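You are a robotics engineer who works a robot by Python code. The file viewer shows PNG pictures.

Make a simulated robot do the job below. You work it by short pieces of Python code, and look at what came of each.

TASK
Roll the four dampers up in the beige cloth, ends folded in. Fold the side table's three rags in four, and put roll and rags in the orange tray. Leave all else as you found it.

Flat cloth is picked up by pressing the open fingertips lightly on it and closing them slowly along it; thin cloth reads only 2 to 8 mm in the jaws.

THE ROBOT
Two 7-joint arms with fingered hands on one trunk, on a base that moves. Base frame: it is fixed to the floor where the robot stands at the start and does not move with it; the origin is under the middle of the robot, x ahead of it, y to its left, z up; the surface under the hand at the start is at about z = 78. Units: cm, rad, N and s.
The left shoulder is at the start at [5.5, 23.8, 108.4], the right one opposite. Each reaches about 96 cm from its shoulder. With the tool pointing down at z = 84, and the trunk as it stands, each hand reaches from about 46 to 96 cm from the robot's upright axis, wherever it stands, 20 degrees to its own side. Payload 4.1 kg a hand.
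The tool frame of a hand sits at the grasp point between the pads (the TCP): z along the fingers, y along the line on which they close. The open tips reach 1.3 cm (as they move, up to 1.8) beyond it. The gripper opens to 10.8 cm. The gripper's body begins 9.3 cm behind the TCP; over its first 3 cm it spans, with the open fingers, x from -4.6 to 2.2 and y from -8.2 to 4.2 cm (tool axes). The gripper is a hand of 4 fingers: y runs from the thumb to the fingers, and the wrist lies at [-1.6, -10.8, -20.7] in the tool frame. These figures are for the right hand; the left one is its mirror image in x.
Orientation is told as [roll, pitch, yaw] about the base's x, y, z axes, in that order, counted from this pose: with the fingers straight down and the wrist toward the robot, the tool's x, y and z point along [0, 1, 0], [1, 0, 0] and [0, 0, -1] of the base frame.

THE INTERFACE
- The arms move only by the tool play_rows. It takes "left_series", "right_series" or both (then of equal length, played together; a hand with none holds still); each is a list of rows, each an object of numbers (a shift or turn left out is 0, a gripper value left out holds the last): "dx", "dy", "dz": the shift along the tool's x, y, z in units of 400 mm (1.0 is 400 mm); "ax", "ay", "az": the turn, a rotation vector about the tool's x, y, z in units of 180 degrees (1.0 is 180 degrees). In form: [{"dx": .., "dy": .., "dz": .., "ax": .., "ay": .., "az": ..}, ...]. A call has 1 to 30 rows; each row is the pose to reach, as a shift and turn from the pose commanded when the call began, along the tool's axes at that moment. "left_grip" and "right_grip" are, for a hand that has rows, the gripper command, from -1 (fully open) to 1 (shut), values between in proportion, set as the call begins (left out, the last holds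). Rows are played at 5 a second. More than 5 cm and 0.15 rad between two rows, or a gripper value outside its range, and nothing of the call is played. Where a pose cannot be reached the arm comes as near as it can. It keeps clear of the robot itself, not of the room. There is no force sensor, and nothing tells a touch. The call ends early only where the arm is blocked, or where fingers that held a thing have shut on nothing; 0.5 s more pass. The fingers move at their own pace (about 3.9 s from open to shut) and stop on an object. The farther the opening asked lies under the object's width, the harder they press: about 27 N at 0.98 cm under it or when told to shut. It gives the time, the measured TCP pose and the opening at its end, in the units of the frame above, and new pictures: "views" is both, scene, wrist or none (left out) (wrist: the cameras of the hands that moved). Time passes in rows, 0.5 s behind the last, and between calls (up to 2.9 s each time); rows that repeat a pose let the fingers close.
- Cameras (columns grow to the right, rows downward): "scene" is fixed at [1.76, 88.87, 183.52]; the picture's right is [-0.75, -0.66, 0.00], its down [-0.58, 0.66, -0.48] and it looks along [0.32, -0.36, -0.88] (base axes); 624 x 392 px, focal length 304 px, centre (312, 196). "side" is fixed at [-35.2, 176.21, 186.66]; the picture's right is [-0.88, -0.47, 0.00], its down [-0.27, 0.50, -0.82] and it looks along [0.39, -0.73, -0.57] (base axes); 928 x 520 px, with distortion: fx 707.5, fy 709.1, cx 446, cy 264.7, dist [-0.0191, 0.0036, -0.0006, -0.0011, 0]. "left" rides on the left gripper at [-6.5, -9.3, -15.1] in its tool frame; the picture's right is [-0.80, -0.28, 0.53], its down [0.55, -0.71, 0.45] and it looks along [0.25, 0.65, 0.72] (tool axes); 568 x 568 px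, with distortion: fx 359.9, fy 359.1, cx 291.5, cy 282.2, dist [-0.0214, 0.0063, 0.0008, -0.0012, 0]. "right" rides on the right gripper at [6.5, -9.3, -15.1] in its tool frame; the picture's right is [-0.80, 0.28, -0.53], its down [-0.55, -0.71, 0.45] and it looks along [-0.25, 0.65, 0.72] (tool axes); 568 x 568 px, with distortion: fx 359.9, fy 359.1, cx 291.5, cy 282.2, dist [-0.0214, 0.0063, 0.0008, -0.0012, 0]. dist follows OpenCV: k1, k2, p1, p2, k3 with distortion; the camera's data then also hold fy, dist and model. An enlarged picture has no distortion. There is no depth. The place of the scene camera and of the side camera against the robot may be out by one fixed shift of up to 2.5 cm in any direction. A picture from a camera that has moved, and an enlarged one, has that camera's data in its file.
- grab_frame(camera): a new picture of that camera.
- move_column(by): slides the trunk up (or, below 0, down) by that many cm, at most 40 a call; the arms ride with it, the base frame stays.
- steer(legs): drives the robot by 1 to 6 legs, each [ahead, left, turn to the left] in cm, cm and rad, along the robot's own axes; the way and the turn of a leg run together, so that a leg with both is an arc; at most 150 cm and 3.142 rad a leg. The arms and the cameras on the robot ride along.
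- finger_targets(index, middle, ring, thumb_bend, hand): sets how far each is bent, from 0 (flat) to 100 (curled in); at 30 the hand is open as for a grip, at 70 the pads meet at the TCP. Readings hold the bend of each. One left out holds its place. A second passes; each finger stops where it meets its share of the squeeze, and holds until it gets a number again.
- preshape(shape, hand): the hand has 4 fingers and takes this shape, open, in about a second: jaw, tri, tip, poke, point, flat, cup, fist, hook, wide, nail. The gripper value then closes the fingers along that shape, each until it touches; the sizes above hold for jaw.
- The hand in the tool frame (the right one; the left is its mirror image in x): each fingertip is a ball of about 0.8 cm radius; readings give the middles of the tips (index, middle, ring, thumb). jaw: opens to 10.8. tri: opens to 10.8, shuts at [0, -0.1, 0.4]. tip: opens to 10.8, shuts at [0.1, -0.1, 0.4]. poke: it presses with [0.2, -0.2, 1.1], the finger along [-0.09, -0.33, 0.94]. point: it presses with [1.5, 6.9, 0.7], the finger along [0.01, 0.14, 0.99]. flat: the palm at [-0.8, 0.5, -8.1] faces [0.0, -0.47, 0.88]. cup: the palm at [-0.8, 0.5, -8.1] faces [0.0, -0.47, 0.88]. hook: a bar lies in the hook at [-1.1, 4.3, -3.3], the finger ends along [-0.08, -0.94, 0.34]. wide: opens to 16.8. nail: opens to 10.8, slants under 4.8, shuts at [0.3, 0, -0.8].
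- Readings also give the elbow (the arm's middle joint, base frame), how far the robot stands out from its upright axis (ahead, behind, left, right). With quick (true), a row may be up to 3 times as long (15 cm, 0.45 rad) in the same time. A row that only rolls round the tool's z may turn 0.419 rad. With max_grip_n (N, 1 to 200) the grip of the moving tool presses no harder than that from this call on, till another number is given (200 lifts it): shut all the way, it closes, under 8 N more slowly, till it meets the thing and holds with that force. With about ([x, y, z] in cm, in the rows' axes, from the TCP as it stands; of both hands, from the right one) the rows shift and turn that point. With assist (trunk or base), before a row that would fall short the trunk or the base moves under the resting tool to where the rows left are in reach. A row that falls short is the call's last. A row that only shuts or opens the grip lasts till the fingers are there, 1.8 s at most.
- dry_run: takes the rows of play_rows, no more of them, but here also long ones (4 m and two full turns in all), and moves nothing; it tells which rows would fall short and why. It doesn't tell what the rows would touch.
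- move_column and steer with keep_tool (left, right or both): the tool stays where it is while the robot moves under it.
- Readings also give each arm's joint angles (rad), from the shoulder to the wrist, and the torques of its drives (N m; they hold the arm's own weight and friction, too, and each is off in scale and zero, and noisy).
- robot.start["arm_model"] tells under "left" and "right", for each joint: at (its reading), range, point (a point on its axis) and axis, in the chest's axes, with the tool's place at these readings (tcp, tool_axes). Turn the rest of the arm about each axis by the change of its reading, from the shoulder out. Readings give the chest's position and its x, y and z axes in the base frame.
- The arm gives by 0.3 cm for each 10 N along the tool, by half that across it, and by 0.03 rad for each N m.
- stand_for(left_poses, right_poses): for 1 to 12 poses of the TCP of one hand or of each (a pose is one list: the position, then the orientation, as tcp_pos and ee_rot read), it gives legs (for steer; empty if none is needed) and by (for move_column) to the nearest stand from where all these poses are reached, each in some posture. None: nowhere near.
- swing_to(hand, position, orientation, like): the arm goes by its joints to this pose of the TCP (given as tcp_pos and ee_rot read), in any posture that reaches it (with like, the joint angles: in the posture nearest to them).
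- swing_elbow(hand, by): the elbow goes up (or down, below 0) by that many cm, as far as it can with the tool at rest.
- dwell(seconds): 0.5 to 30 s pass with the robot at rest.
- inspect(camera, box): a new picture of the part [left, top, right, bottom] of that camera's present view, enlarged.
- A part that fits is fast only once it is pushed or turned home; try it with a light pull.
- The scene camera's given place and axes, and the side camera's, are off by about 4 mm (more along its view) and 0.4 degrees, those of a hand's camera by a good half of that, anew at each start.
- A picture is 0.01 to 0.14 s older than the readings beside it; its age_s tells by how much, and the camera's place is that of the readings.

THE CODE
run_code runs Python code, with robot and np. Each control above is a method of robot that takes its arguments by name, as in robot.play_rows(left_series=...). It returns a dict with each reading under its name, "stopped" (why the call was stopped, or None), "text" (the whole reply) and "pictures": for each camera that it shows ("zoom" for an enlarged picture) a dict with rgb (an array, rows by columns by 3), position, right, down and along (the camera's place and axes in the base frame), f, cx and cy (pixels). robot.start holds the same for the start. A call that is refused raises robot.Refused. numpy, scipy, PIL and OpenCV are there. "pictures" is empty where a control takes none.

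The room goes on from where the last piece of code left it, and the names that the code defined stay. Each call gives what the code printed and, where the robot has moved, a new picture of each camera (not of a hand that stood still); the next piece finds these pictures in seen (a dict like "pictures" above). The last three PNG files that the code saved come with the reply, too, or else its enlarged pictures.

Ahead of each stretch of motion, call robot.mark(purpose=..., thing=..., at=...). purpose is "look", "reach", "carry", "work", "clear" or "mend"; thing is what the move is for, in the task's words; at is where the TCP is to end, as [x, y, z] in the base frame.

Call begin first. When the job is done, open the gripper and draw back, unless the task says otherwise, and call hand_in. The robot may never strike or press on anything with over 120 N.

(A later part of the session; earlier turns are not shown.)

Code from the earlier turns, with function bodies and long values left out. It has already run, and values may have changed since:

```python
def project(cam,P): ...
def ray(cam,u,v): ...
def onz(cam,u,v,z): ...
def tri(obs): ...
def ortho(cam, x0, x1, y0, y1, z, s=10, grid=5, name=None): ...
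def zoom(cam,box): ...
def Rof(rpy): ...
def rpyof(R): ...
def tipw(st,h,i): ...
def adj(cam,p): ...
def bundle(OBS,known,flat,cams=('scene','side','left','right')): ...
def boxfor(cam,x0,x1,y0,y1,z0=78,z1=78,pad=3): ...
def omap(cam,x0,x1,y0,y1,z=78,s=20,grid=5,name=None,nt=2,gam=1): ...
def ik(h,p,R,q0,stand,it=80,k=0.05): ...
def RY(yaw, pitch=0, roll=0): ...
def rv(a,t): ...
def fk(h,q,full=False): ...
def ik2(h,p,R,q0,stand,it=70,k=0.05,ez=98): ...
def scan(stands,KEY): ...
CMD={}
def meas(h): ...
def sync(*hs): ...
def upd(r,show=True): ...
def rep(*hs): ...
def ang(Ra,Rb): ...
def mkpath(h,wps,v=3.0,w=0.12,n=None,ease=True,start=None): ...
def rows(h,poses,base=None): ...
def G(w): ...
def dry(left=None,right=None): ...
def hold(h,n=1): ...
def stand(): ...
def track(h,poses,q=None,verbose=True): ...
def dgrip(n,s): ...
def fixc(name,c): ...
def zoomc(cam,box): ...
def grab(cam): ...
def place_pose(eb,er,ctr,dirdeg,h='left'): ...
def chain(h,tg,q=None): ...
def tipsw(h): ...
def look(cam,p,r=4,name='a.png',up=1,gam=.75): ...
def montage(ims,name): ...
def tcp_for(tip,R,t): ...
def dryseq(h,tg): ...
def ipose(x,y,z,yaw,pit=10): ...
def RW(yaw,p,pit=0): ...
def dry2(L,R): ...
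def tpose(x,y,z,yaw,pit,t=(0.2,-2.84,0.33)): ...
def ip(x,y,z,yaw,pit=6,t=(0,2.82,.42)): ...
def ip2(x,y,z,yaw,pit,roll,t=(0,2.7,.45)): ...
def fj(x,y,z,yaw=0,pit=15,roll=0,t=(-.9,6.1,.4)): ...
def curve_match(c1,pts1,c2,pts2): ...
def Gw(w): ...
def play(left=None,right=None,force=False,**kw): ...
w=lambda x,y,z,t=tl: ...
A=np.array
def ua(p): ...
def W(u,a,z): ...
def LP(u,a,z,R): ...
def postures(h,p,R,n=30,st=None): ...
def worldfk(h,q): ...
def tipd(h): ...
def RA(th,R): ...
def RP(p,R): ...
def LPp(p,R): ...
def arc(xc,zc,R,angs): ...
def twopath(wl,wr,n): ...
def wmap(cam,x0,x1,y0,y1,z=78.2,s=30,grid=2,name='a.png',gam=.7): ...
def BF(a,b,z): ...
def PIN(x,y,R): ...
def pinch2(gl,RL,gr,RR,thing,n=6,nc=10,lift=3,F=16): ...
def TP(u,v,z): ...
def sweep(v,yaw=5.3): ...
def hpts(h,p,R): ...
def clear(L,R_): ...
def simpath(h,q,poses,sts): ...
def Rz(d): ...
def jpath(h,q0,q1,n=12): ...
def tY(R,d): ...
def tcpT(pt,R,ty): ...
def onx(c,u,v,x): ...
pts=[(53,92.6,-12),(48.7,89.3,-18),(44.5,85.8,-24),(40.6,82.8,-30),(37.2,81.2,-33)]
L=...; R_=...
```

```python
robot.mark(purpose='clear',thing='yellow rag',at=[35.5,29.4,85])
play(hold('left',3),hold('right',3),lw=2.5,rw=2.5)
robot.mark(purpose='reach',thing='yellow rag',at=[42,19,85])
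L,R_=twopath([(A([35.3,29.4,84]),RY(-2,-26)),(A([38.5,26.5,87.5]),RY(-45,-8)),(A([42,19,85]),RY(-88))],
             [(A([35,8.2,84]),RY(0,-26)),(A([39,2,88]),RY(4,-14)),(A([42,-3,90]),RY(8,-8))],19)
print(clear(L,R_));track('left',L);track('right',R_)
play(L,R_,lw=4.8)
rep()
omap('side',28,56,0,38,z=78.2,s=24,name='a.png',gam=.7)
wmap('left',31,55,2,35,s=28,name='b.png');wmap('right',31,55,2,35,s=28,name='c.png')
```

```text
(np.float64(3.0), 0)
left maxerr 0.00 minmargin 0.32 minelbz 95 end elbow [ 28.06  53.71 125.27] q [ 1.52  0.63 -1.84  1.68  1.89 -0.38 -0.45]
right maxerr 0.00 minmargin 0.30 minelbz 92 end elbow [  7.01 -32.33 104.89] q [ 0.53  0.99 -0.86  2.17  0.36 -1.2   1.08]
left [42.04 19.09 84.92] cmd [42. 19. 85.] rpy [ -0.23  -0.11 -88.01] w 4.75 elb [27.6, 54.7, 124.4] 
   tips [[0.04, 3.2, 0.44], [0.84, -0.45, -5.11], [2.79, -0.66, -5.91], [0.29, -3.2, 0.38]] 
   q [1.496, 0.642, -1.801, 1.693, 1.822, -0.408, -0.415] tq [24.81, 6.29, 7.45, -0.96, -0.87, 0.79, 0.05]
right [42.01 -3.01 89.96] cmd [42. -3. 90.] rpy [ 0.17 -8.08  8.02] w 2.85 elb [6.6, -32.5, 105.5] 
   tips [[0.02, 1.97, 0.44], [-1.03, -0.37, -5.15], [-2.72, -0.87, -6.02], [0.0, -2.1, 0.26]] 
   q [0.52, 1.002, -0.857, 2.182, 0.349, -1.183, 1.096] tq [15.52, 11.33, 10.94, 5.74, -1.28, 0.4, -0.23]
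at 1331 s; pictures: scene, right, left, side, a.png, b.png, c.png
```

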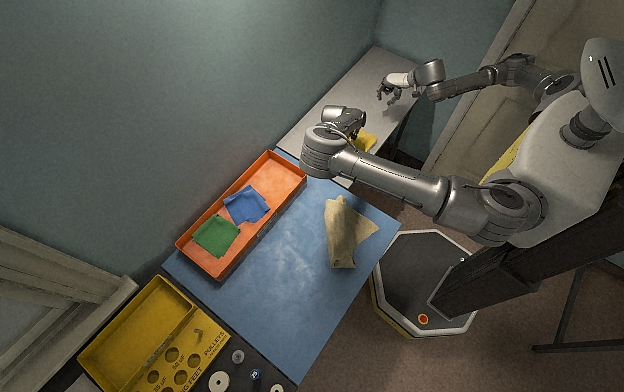

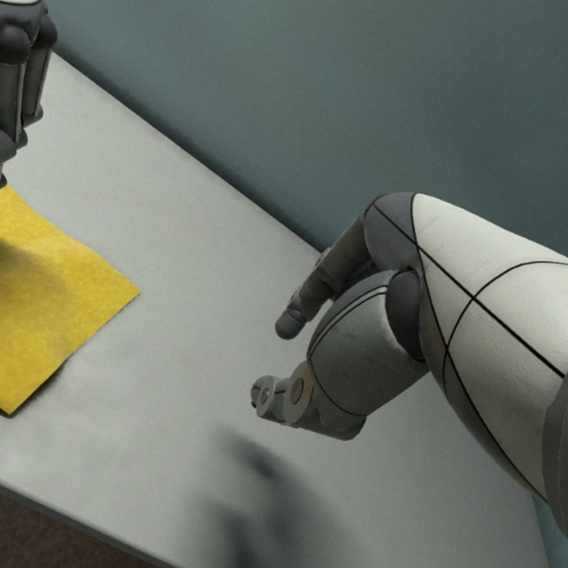

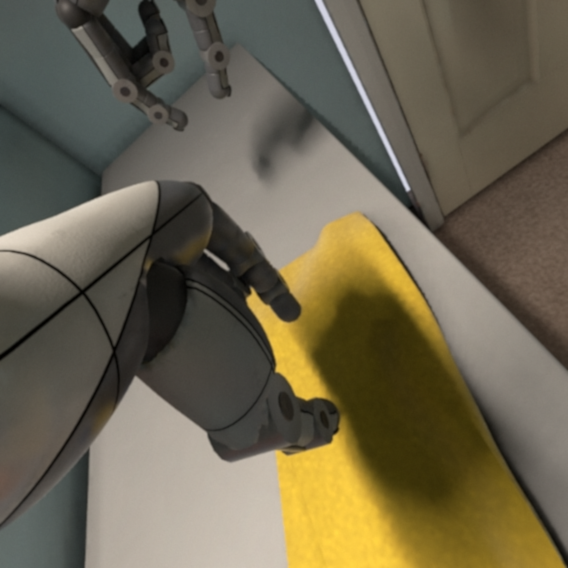

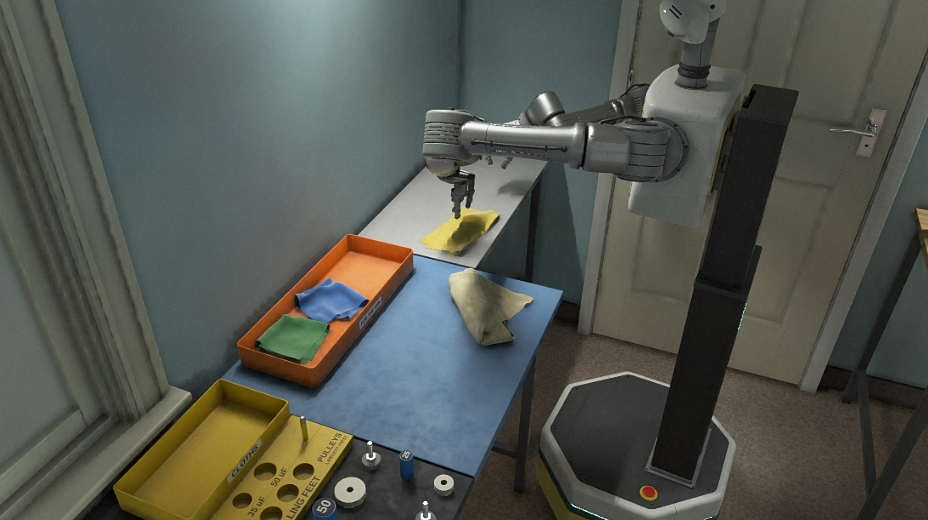

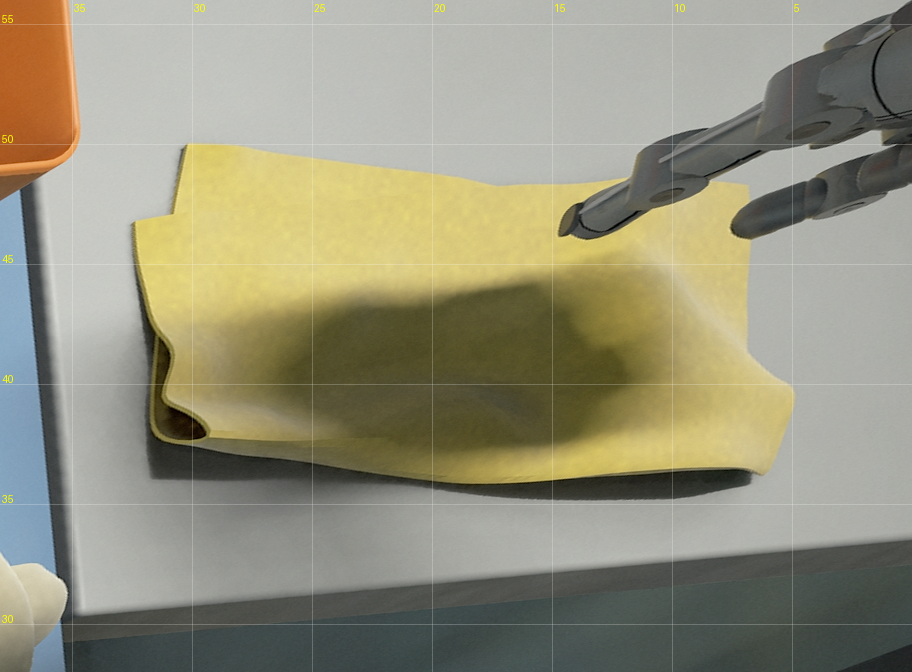

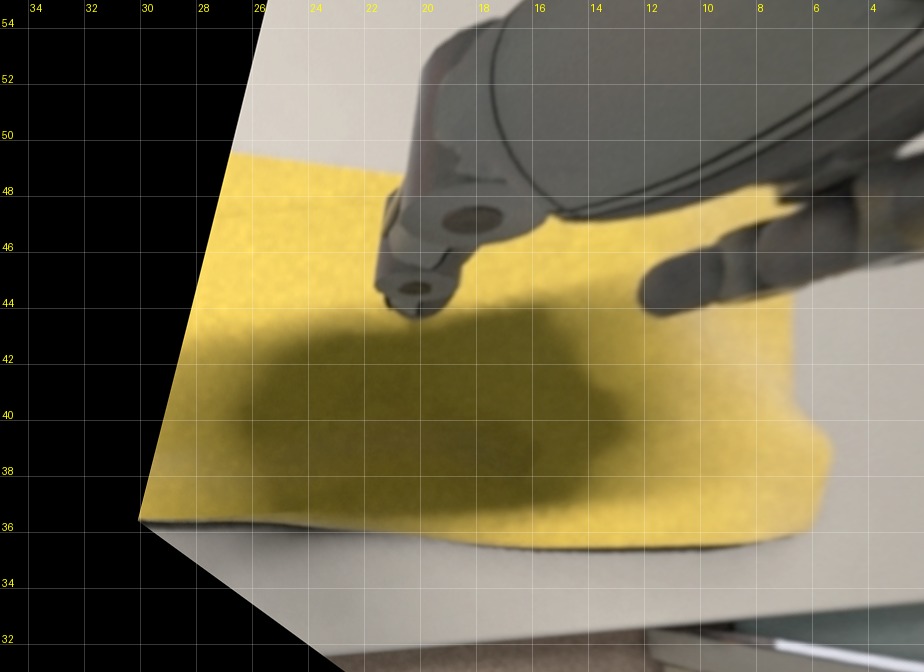

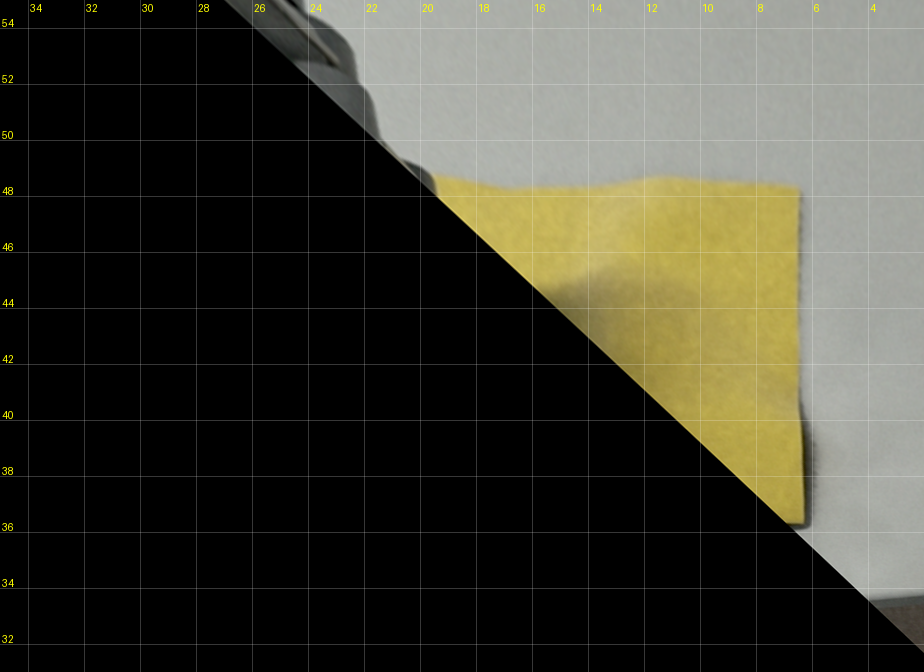

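```python
g=A([41.7,19.3,78.95]);Rg=RY(-91.5)
robot.mark(purpose='reach',thing='yellow rag',at=list(g))
play(mkpath('left',[(g,Rg)],n=7),lw=4.7)
print(tipsw('left'))
play(hold('left',12),left_grip=1,max_grip_n=10)
print(tipd('left'),tipsw('left'))
omap('side',28,56,0,38,z=78.2,s=24,name='a.png',gam=.7);look('left',g+[0,0,1],r=8,name='b.png',gam=.8)
```

```text
[array([41.68, 16.17, 79.04]), array([42.12, 22.46, 78.98])]
1.83 [array([41.76, 17.25, 79.  ]), array([41.41, 19.03, 79.24])]
at 1339 s; pictures: scene, left, side, a.png, b.png
```

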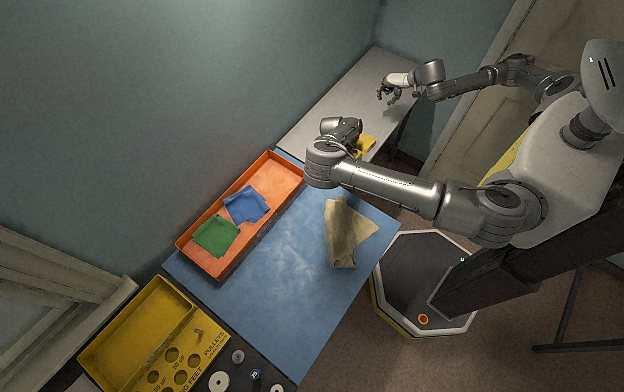

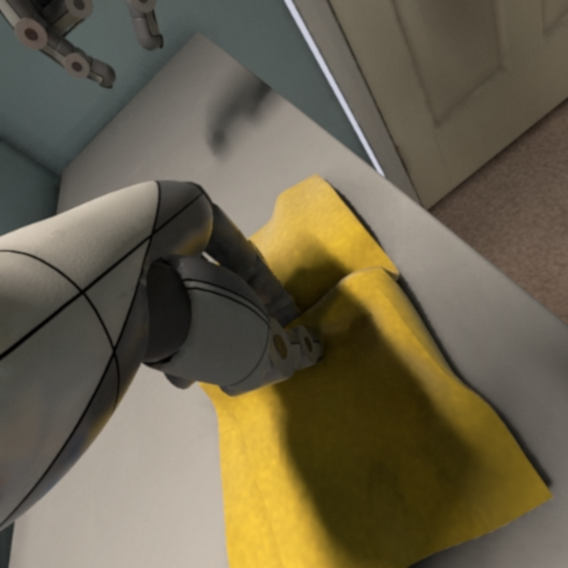

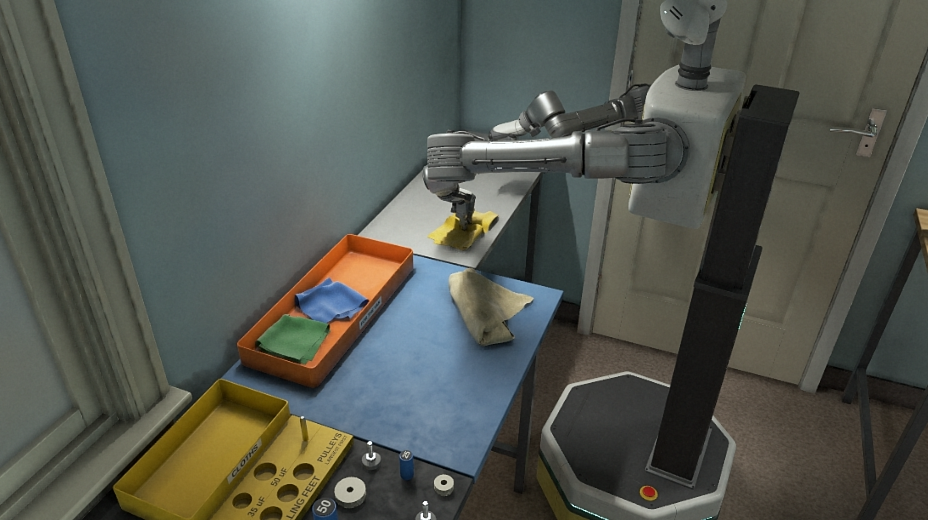

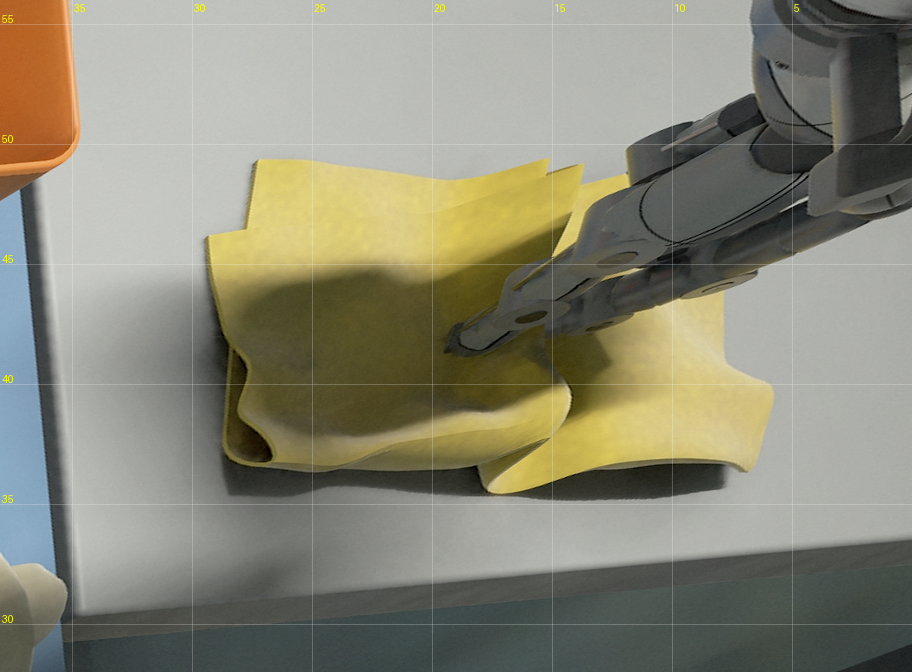

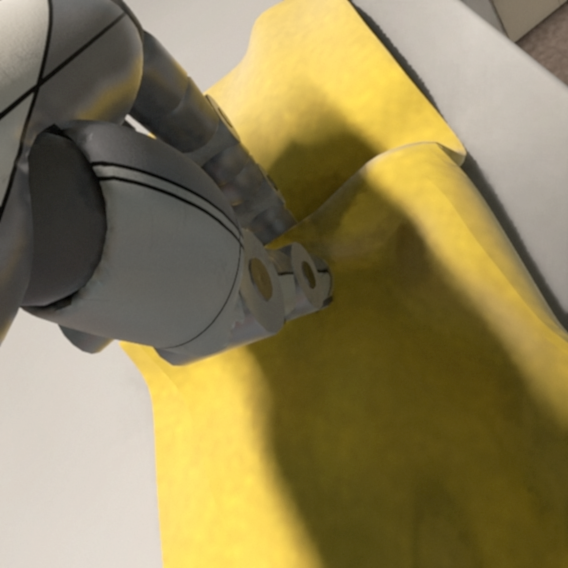

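```python
v=8.5
robot.mark(purpose='work',thing='yellow rag',at=[41.7,18.6,86])
play(hold('left',2)+mkpath('left',[(g+[0,-.6,7],Rg)],n=7),left_grip=1,max_grip_n=16)
print(tipd('left'))
look('side',g+[0,0,3],r=11,name='a.png',gam=.7)
L=mkpath('left',[(A([41.7,19,93]),RY(-88)),(A([41,25,97]),RY(-72)),(A([37.5,40,98]),RY(-30)),(TP(-8.5,v,94.5),RY(5.3))],n=24)
track('left',L);print(dry2(L,hold('right',24)))
```

```text
1.7
left maxerr 0.00 minmargin 0.12 minelbz 124 end elbow [  8.79  77.7  128.8 ] q [ 1.29  1.45 -1.8   2.39  0.47 -1.05  1.76]
every row is in reach
at 1341 s; pictures: scene, left, side, a.png
```

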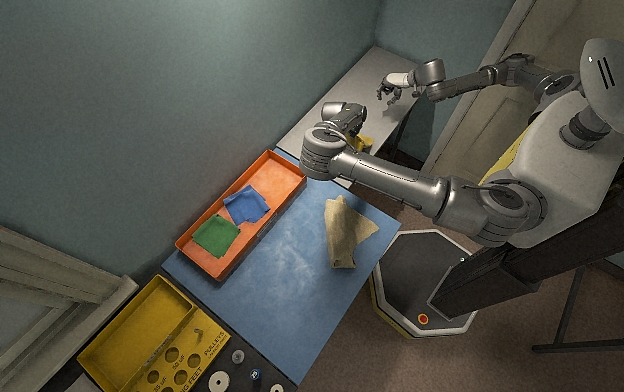

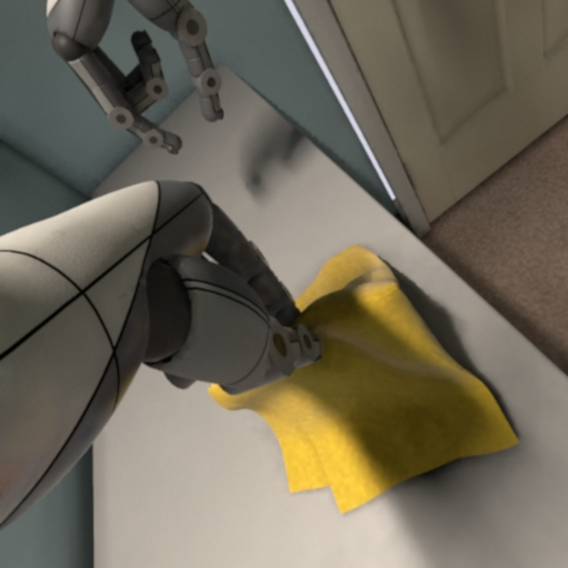

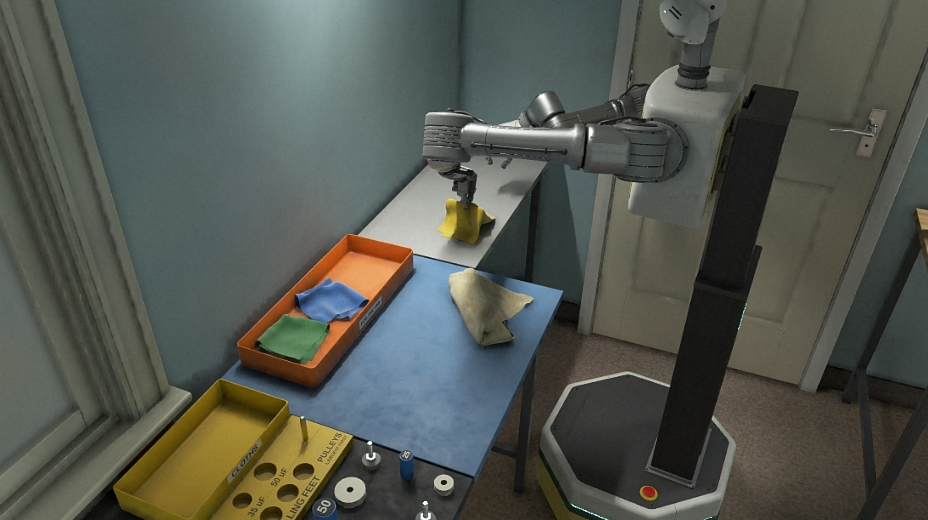

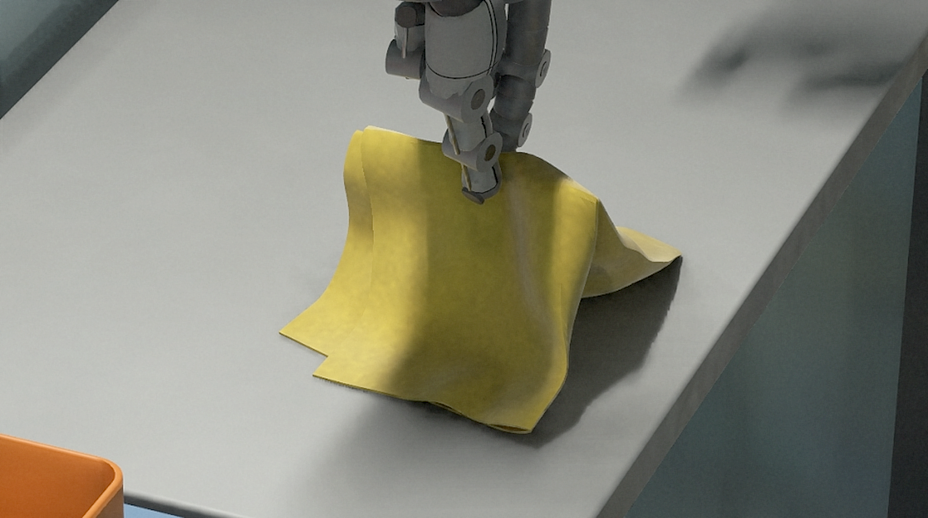

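```python
robot.mark(purpose='carry',thing='yellow rag',at=list(TP(-8.5,v,94.5)))
play(L)
print(tipd('left'));rep('left')
p=CMD['left'][0]
look('side',p+[0,0,-6],r=11,name='a.png',gam=.7);look('scene',p+[0,0,-6],r=12,name='b.png',gam=.7,up=2)
print(dry2(mkpath('left',sweep(v),v=1.4),hold('right',24)))
```

```text
1.66
left [35.72 50.31 94.44] cmd [35.75 50.28 94.5 ] rpy [0.17 0.4  5.27] w 0.72 elb [8.7, 78.0, 128.6] 
   tips [[-0.01, 1.87, 0.35], [0.95, -0.3, -6.33], [2.73, -0.54, -7.09], [-0.23, 0.24, 0.15]] 
   q [1.29, 1.435, -1.782, 2.395, 0.483, -1.063, 1.756] tq [15.34, 6.78, 6.29, 1.64, -1.9, -0.17, 0.03]
every row is in reach
at 1348 s; pictures: scene, left, side, a.png, b.png
```

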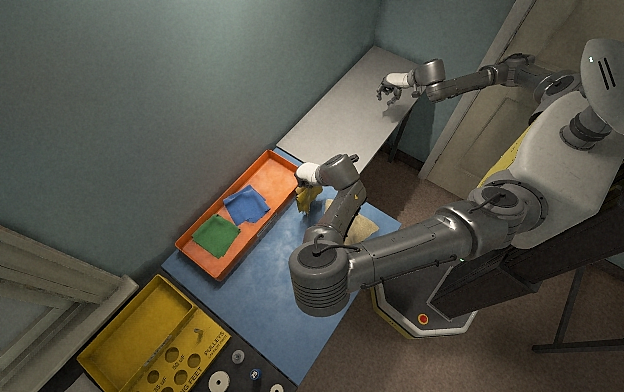

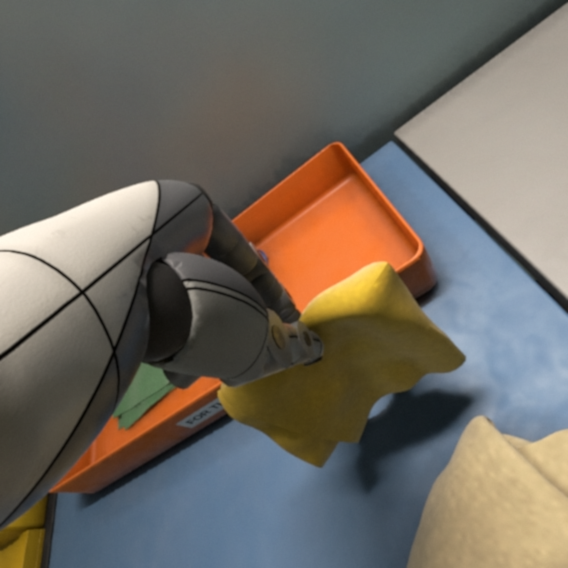

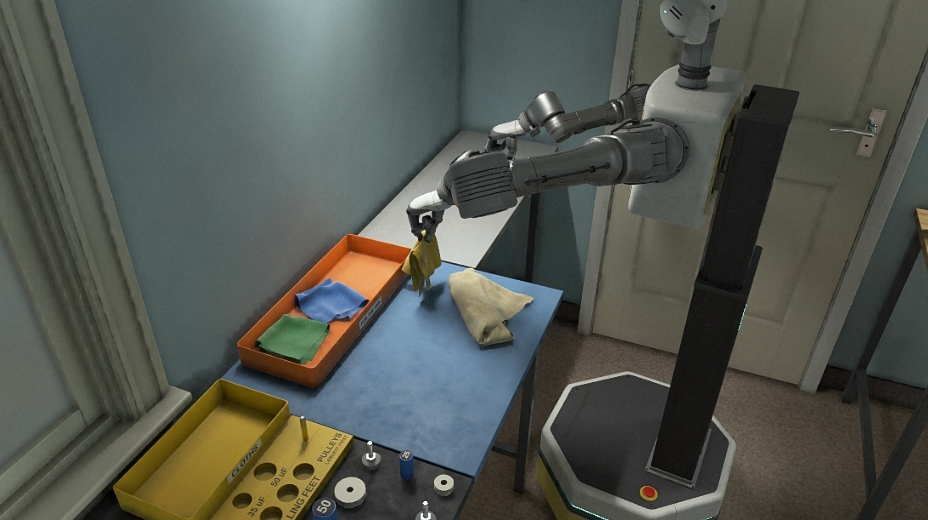

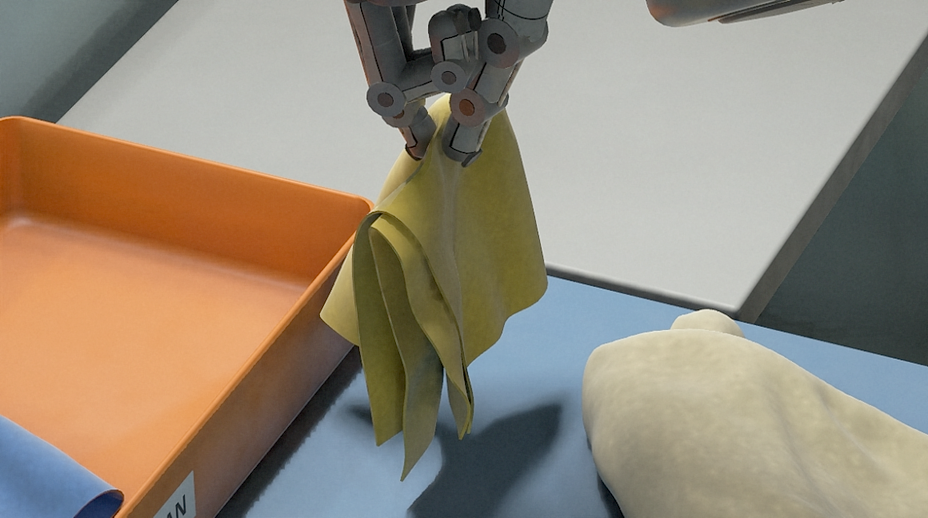

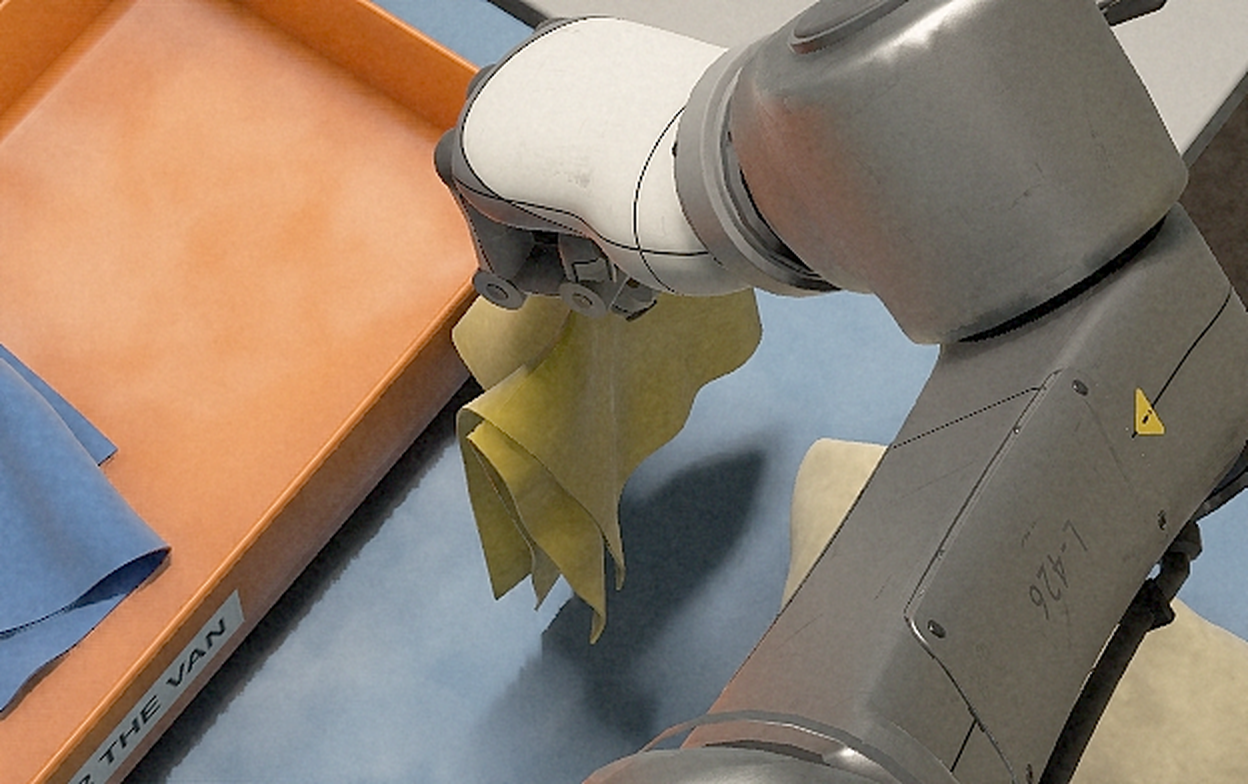

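```python
v=9.0
robot.mark(purpose='carry',thing='yellow rag',at=list(TP(15.3,v,81.7)))
wp=[(TP(-7.3,v,92),RY(5.3)),(TP(-3.5,v,90.8),RY(5.3,0))]+sweep(v)[1:-1]+[(TP(15.0,v,81.9),RY(5.3,-27))]
L=mkpath('left',wp,v=1.4);print(len(L))
play(L)
print(tipd('left'))
omap('side',42,68,38,78,z=78.8,s=24,name='a.png',gam=.7)
omap('scene',42,68,38,78,z=78.8,s=24,name='b.png',gam=.7)
look('side',TP(9,v,80),r=8,name='c.png',gam=.7)
```

```text
24
1.66
at 1354 s; pictures: scene, left, side, a.png, b.png, c.png
```

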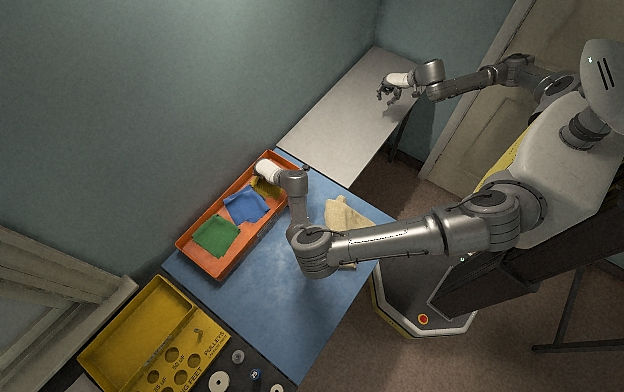

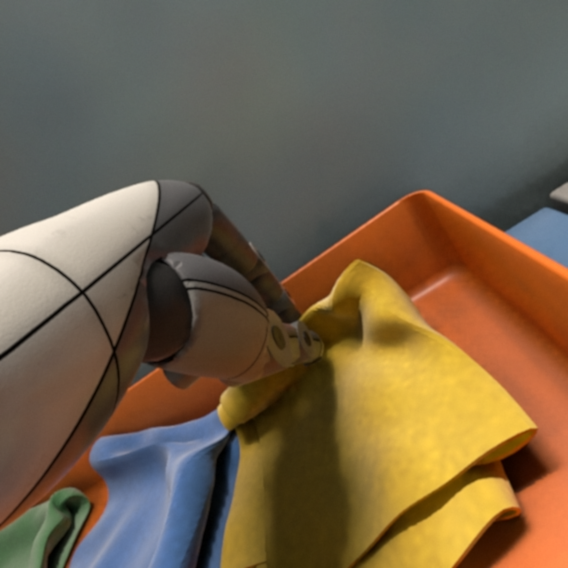

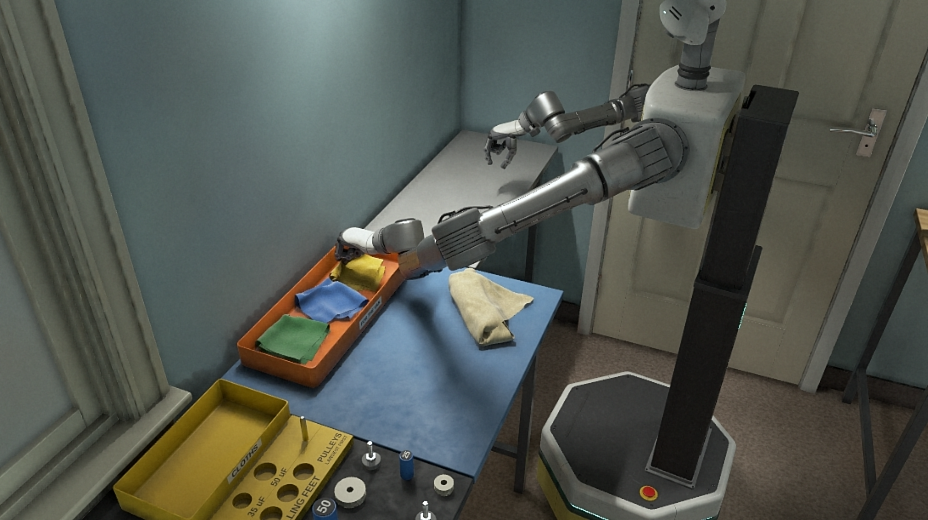

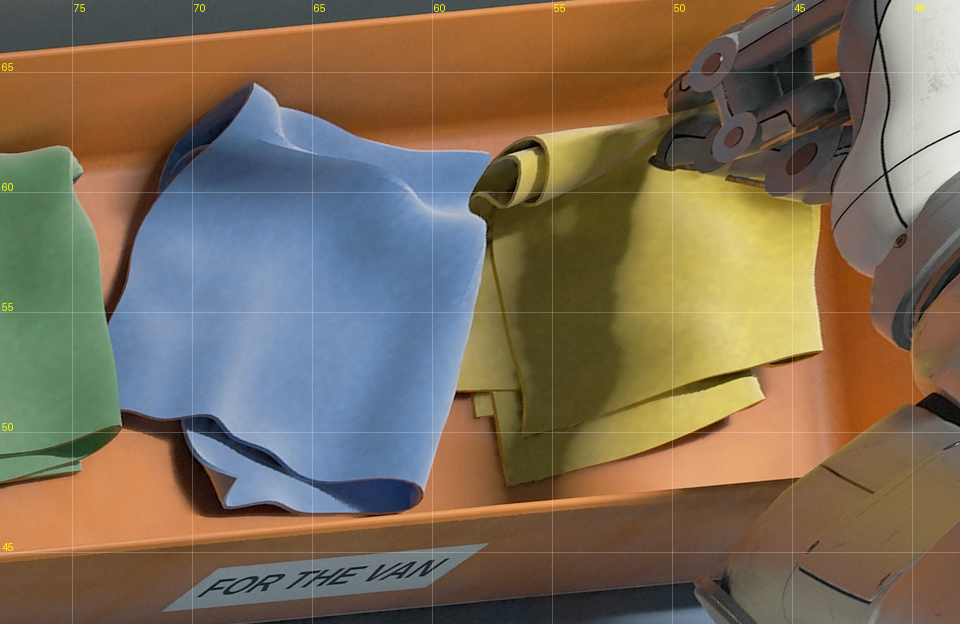

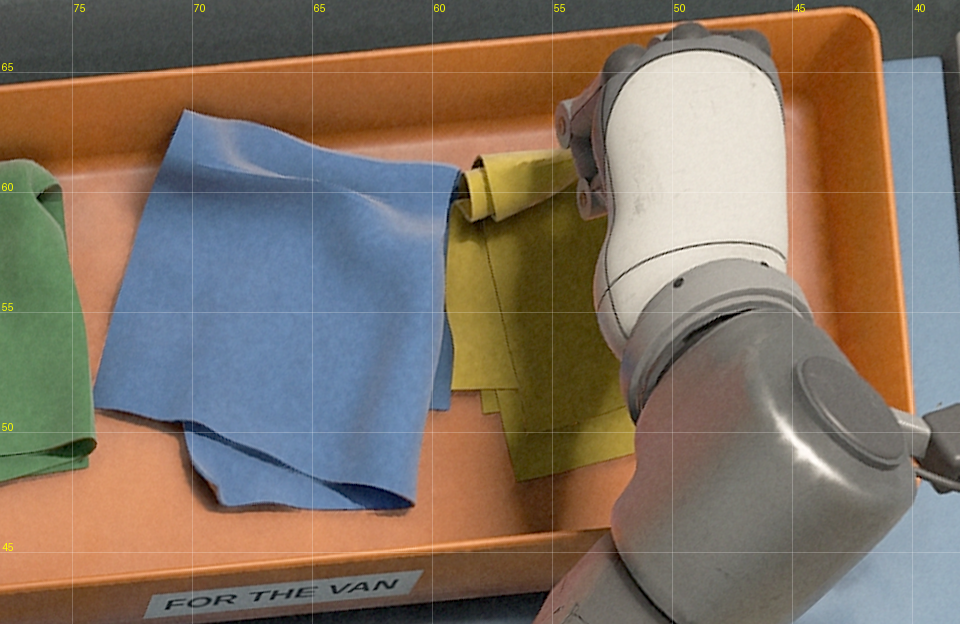

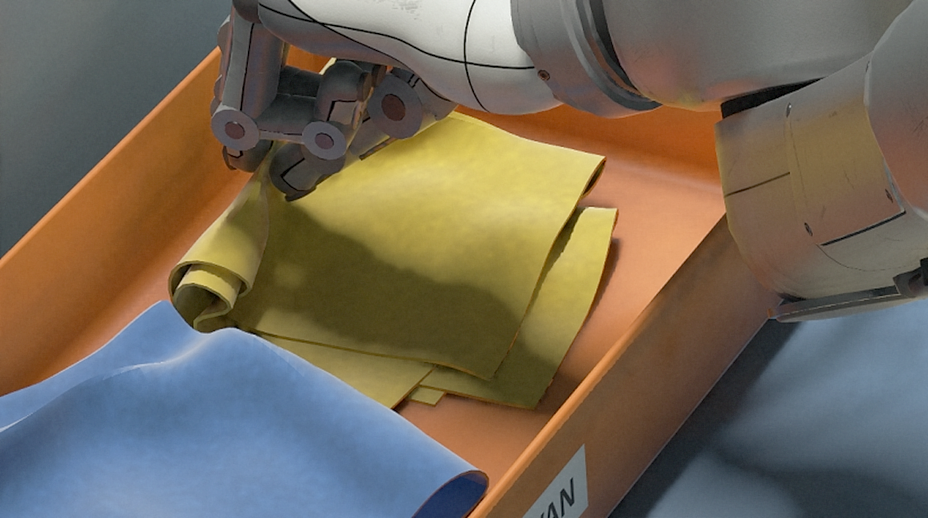

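```python
robot.mark(purpose='clear',thing='yellow rag',at=[45,50,96])
play(hold('left',4),lw=2.4)
L=mkpath('left',[(TP(14.8,v,86.5),RY(5,-22)),(TP(10,v,93),RY(8,-14)),(A([42,49,97]),RY(15,-6))],n=13)
play(L,lw=4.5)
omap('side',42,68,38,78,z=78.8,s=24,name='a.png',gam=.7)
omap('scene',42,68,38,78,z=78.8,s=24,name='b.png',gam=.7)
look('side',TP(10,v,80),r=7,name='c.png',gam=.7);rep('left')
```

```text
left [41.92 48.99 96.99] cmd [42. 49. 97.] rpy [ 0.   -6.02 15.18] w 4.3 elb [13.0, 75.3, 127.8] 
   tips [[0.02, 3.0, 0.48], [0.92, -0.41, -5.08], [2.69, -0.75, -6.03], [0.26, -3.11, 0.33]] 
   q [1.333, 1.307, -1.717, 2.295, 0.51, -1.237, 1.897] tq [17.0, 6.83, 7.05, 0.37, -1.75, -0.19, 0.0]
at 1358 s; pictures: scene, left, side, a.png, b.png, c.png
```

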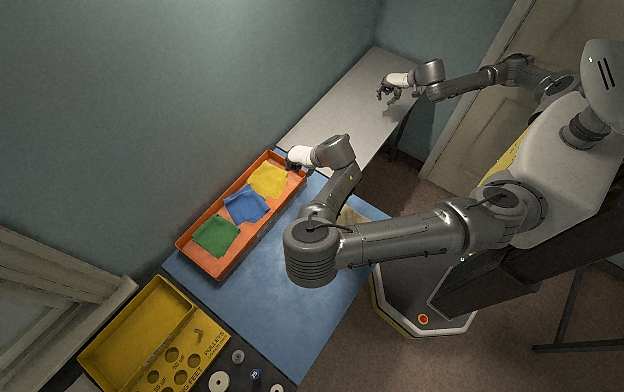

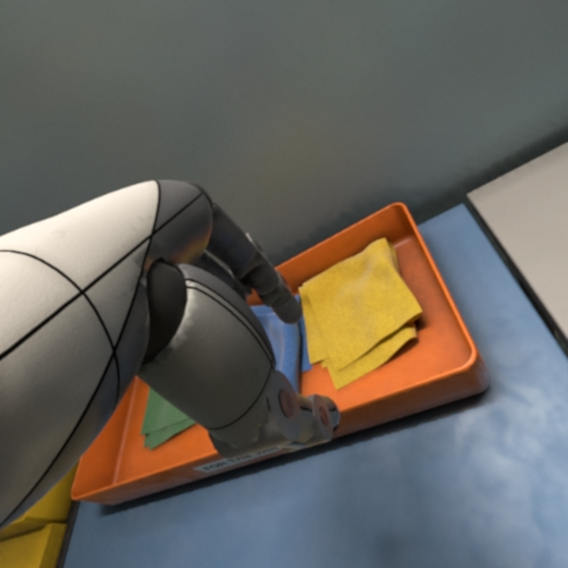

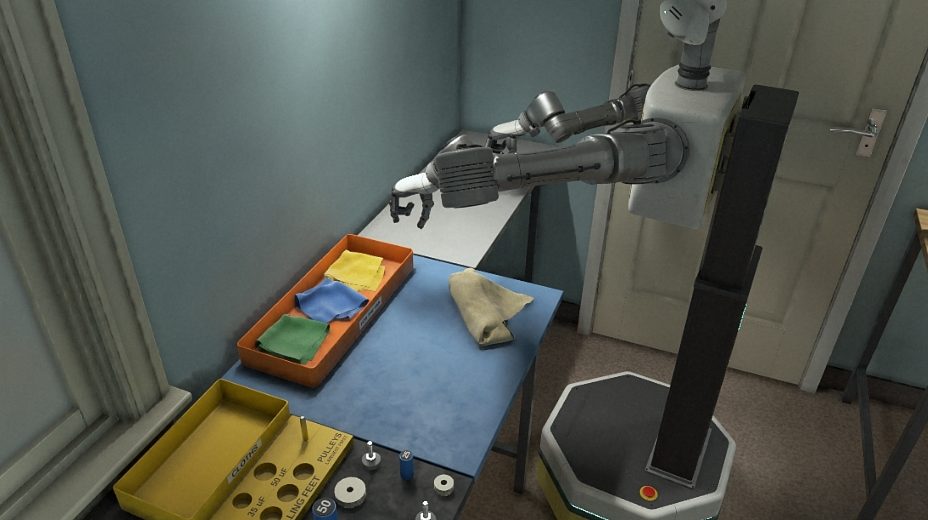

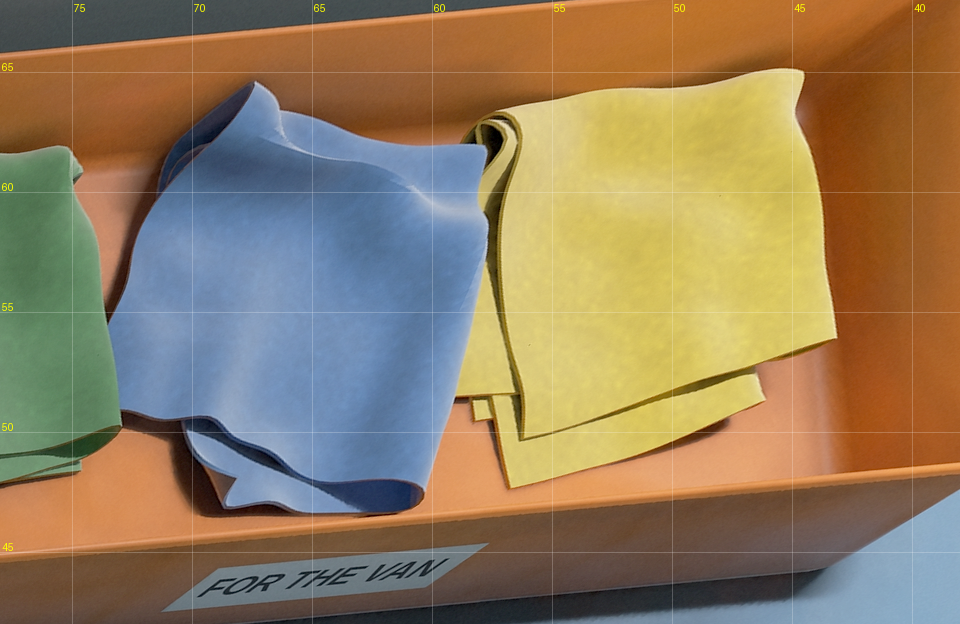

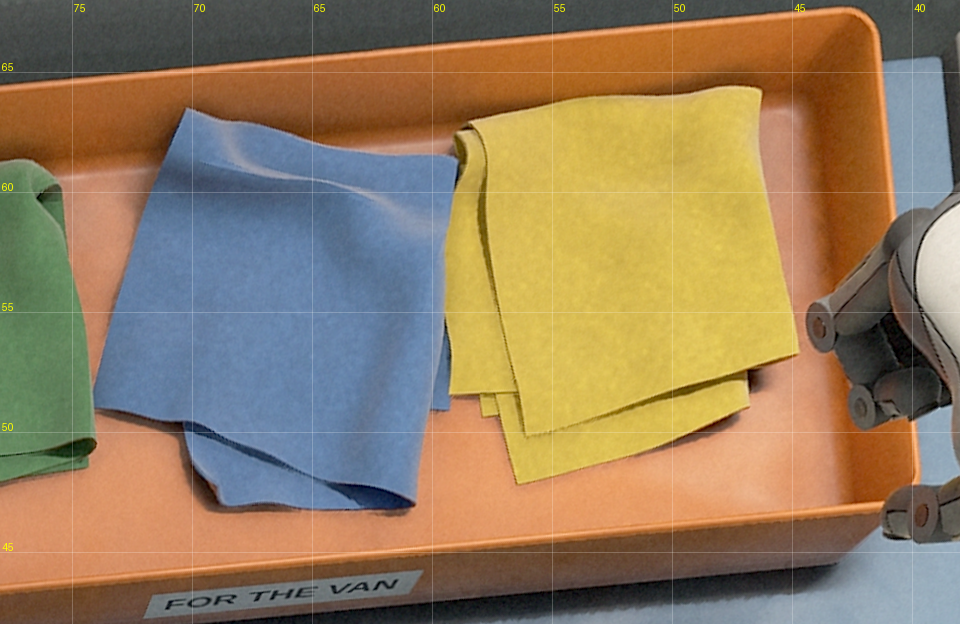

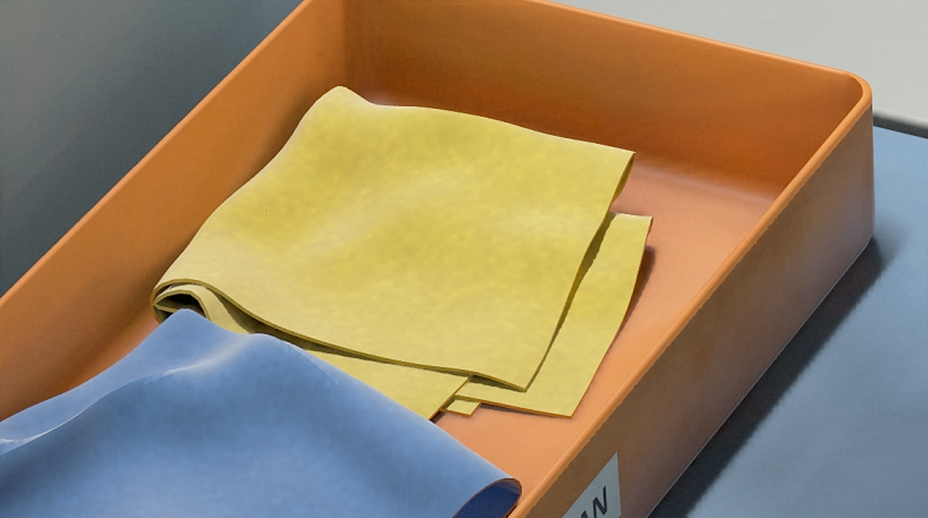

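```python
zs=look('side',[59,63,80],r=4,name='a.png',gam=.8);zc=look('scene',[59,63,80],r=6,name='b.png',gam=.8,up=2);zl=look('left',[57,62,80],r=9,name='c.png',gam=.8)
```

```text
at 1358 s; pictures: a.png, b.png, c.png
```

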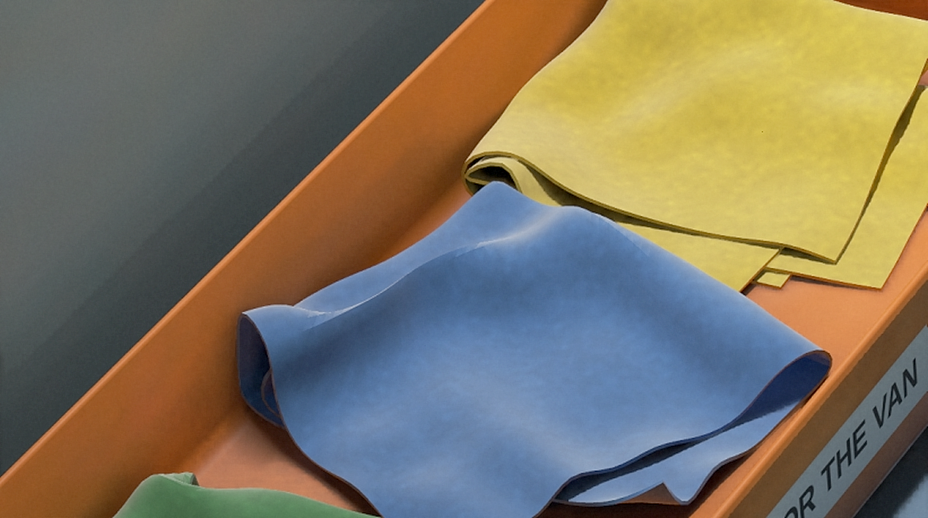

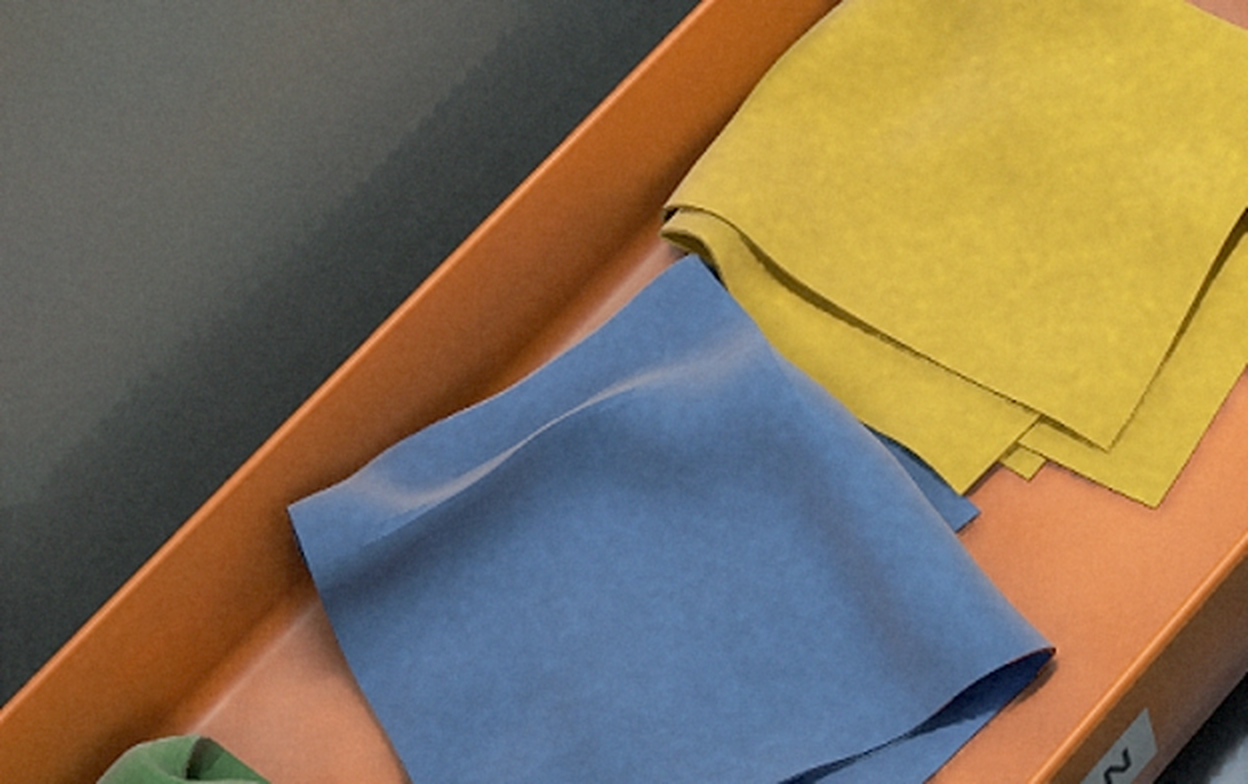

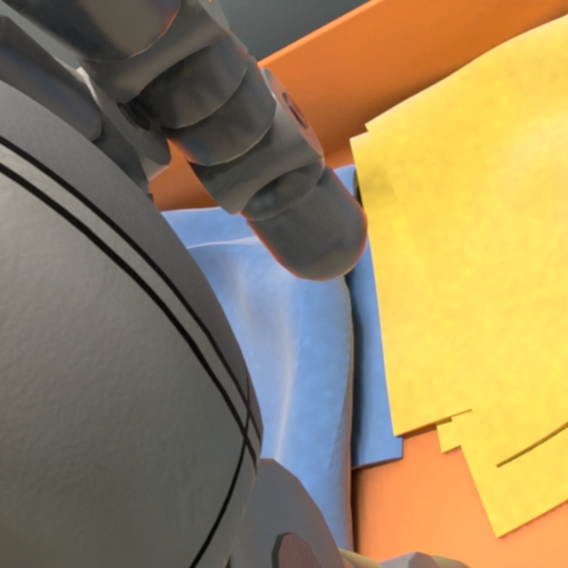

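```python
print('front right',tri([(zs,497,182),(zc,692/2,255/2)]))
print('front left',tri([(zs,241,313),(zc,289/2,508/2)]))
print('near right fold',tri([(zs,831,360),(zc,1055/2,652/2)]))
print('ridge');curve_match(zs,[(310,325),(360,303),(410,268),(450,252),(490,242),(530,230),(570,208)],zc,[(365/2,542/2),(430/2,510/2),(490/2,465/2),(540/2,428/2),(600/2,396/2),(660/2,372/2),(720/2,355/2),(765/2,335/2),(780/2,365/2)])
print('front');curve_match(zs,[(300,305),(350,278),(400,255),(440,230),(470,200)],zc,[(289/2,508/2),(350/2,478/2),(400/2,440/2),(480/2,402/2),(560/2,352/2),(630/2,302/2),(692/2,255/2)])
```

```text
front right (array([60.47, 59.37, 80.23]), array([0.03, 0.03]))
front left (array([61.41, 70.79, 82.16]), array([0.03, 0.03]))
near right fold (array([46.8 , 60.81, 78.97]), array([0.03, 0.03]))
ridge
[59.51 69.94 81.82] [0.01 0.01]
[59.25 67.89 81.41] [0. 0.]
[59.14 65.52 81.24] [0.01 0.01]
[58.97 63.76 80.79] [0. 0.]
[58.7  62.1  80.19] [0.02 0.02]
[58.06 60.86 80.09] [0.03 0.03]
[57.12 59.94 80.69] [0.02 0.02]
front
[61.98 67.58 80.16] [0.01 0.01]
[61.34 65.85 80.3 ] [0.01 0.01]
[61.23 63.52 79.73] [0. 0.]
[61.16 61.53 79.45] [0.01 0.01]
[60.48 60.77 80.4 ] [0.02 0.02]
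at 1358 s; pictures: none, as the robot has not moved
```

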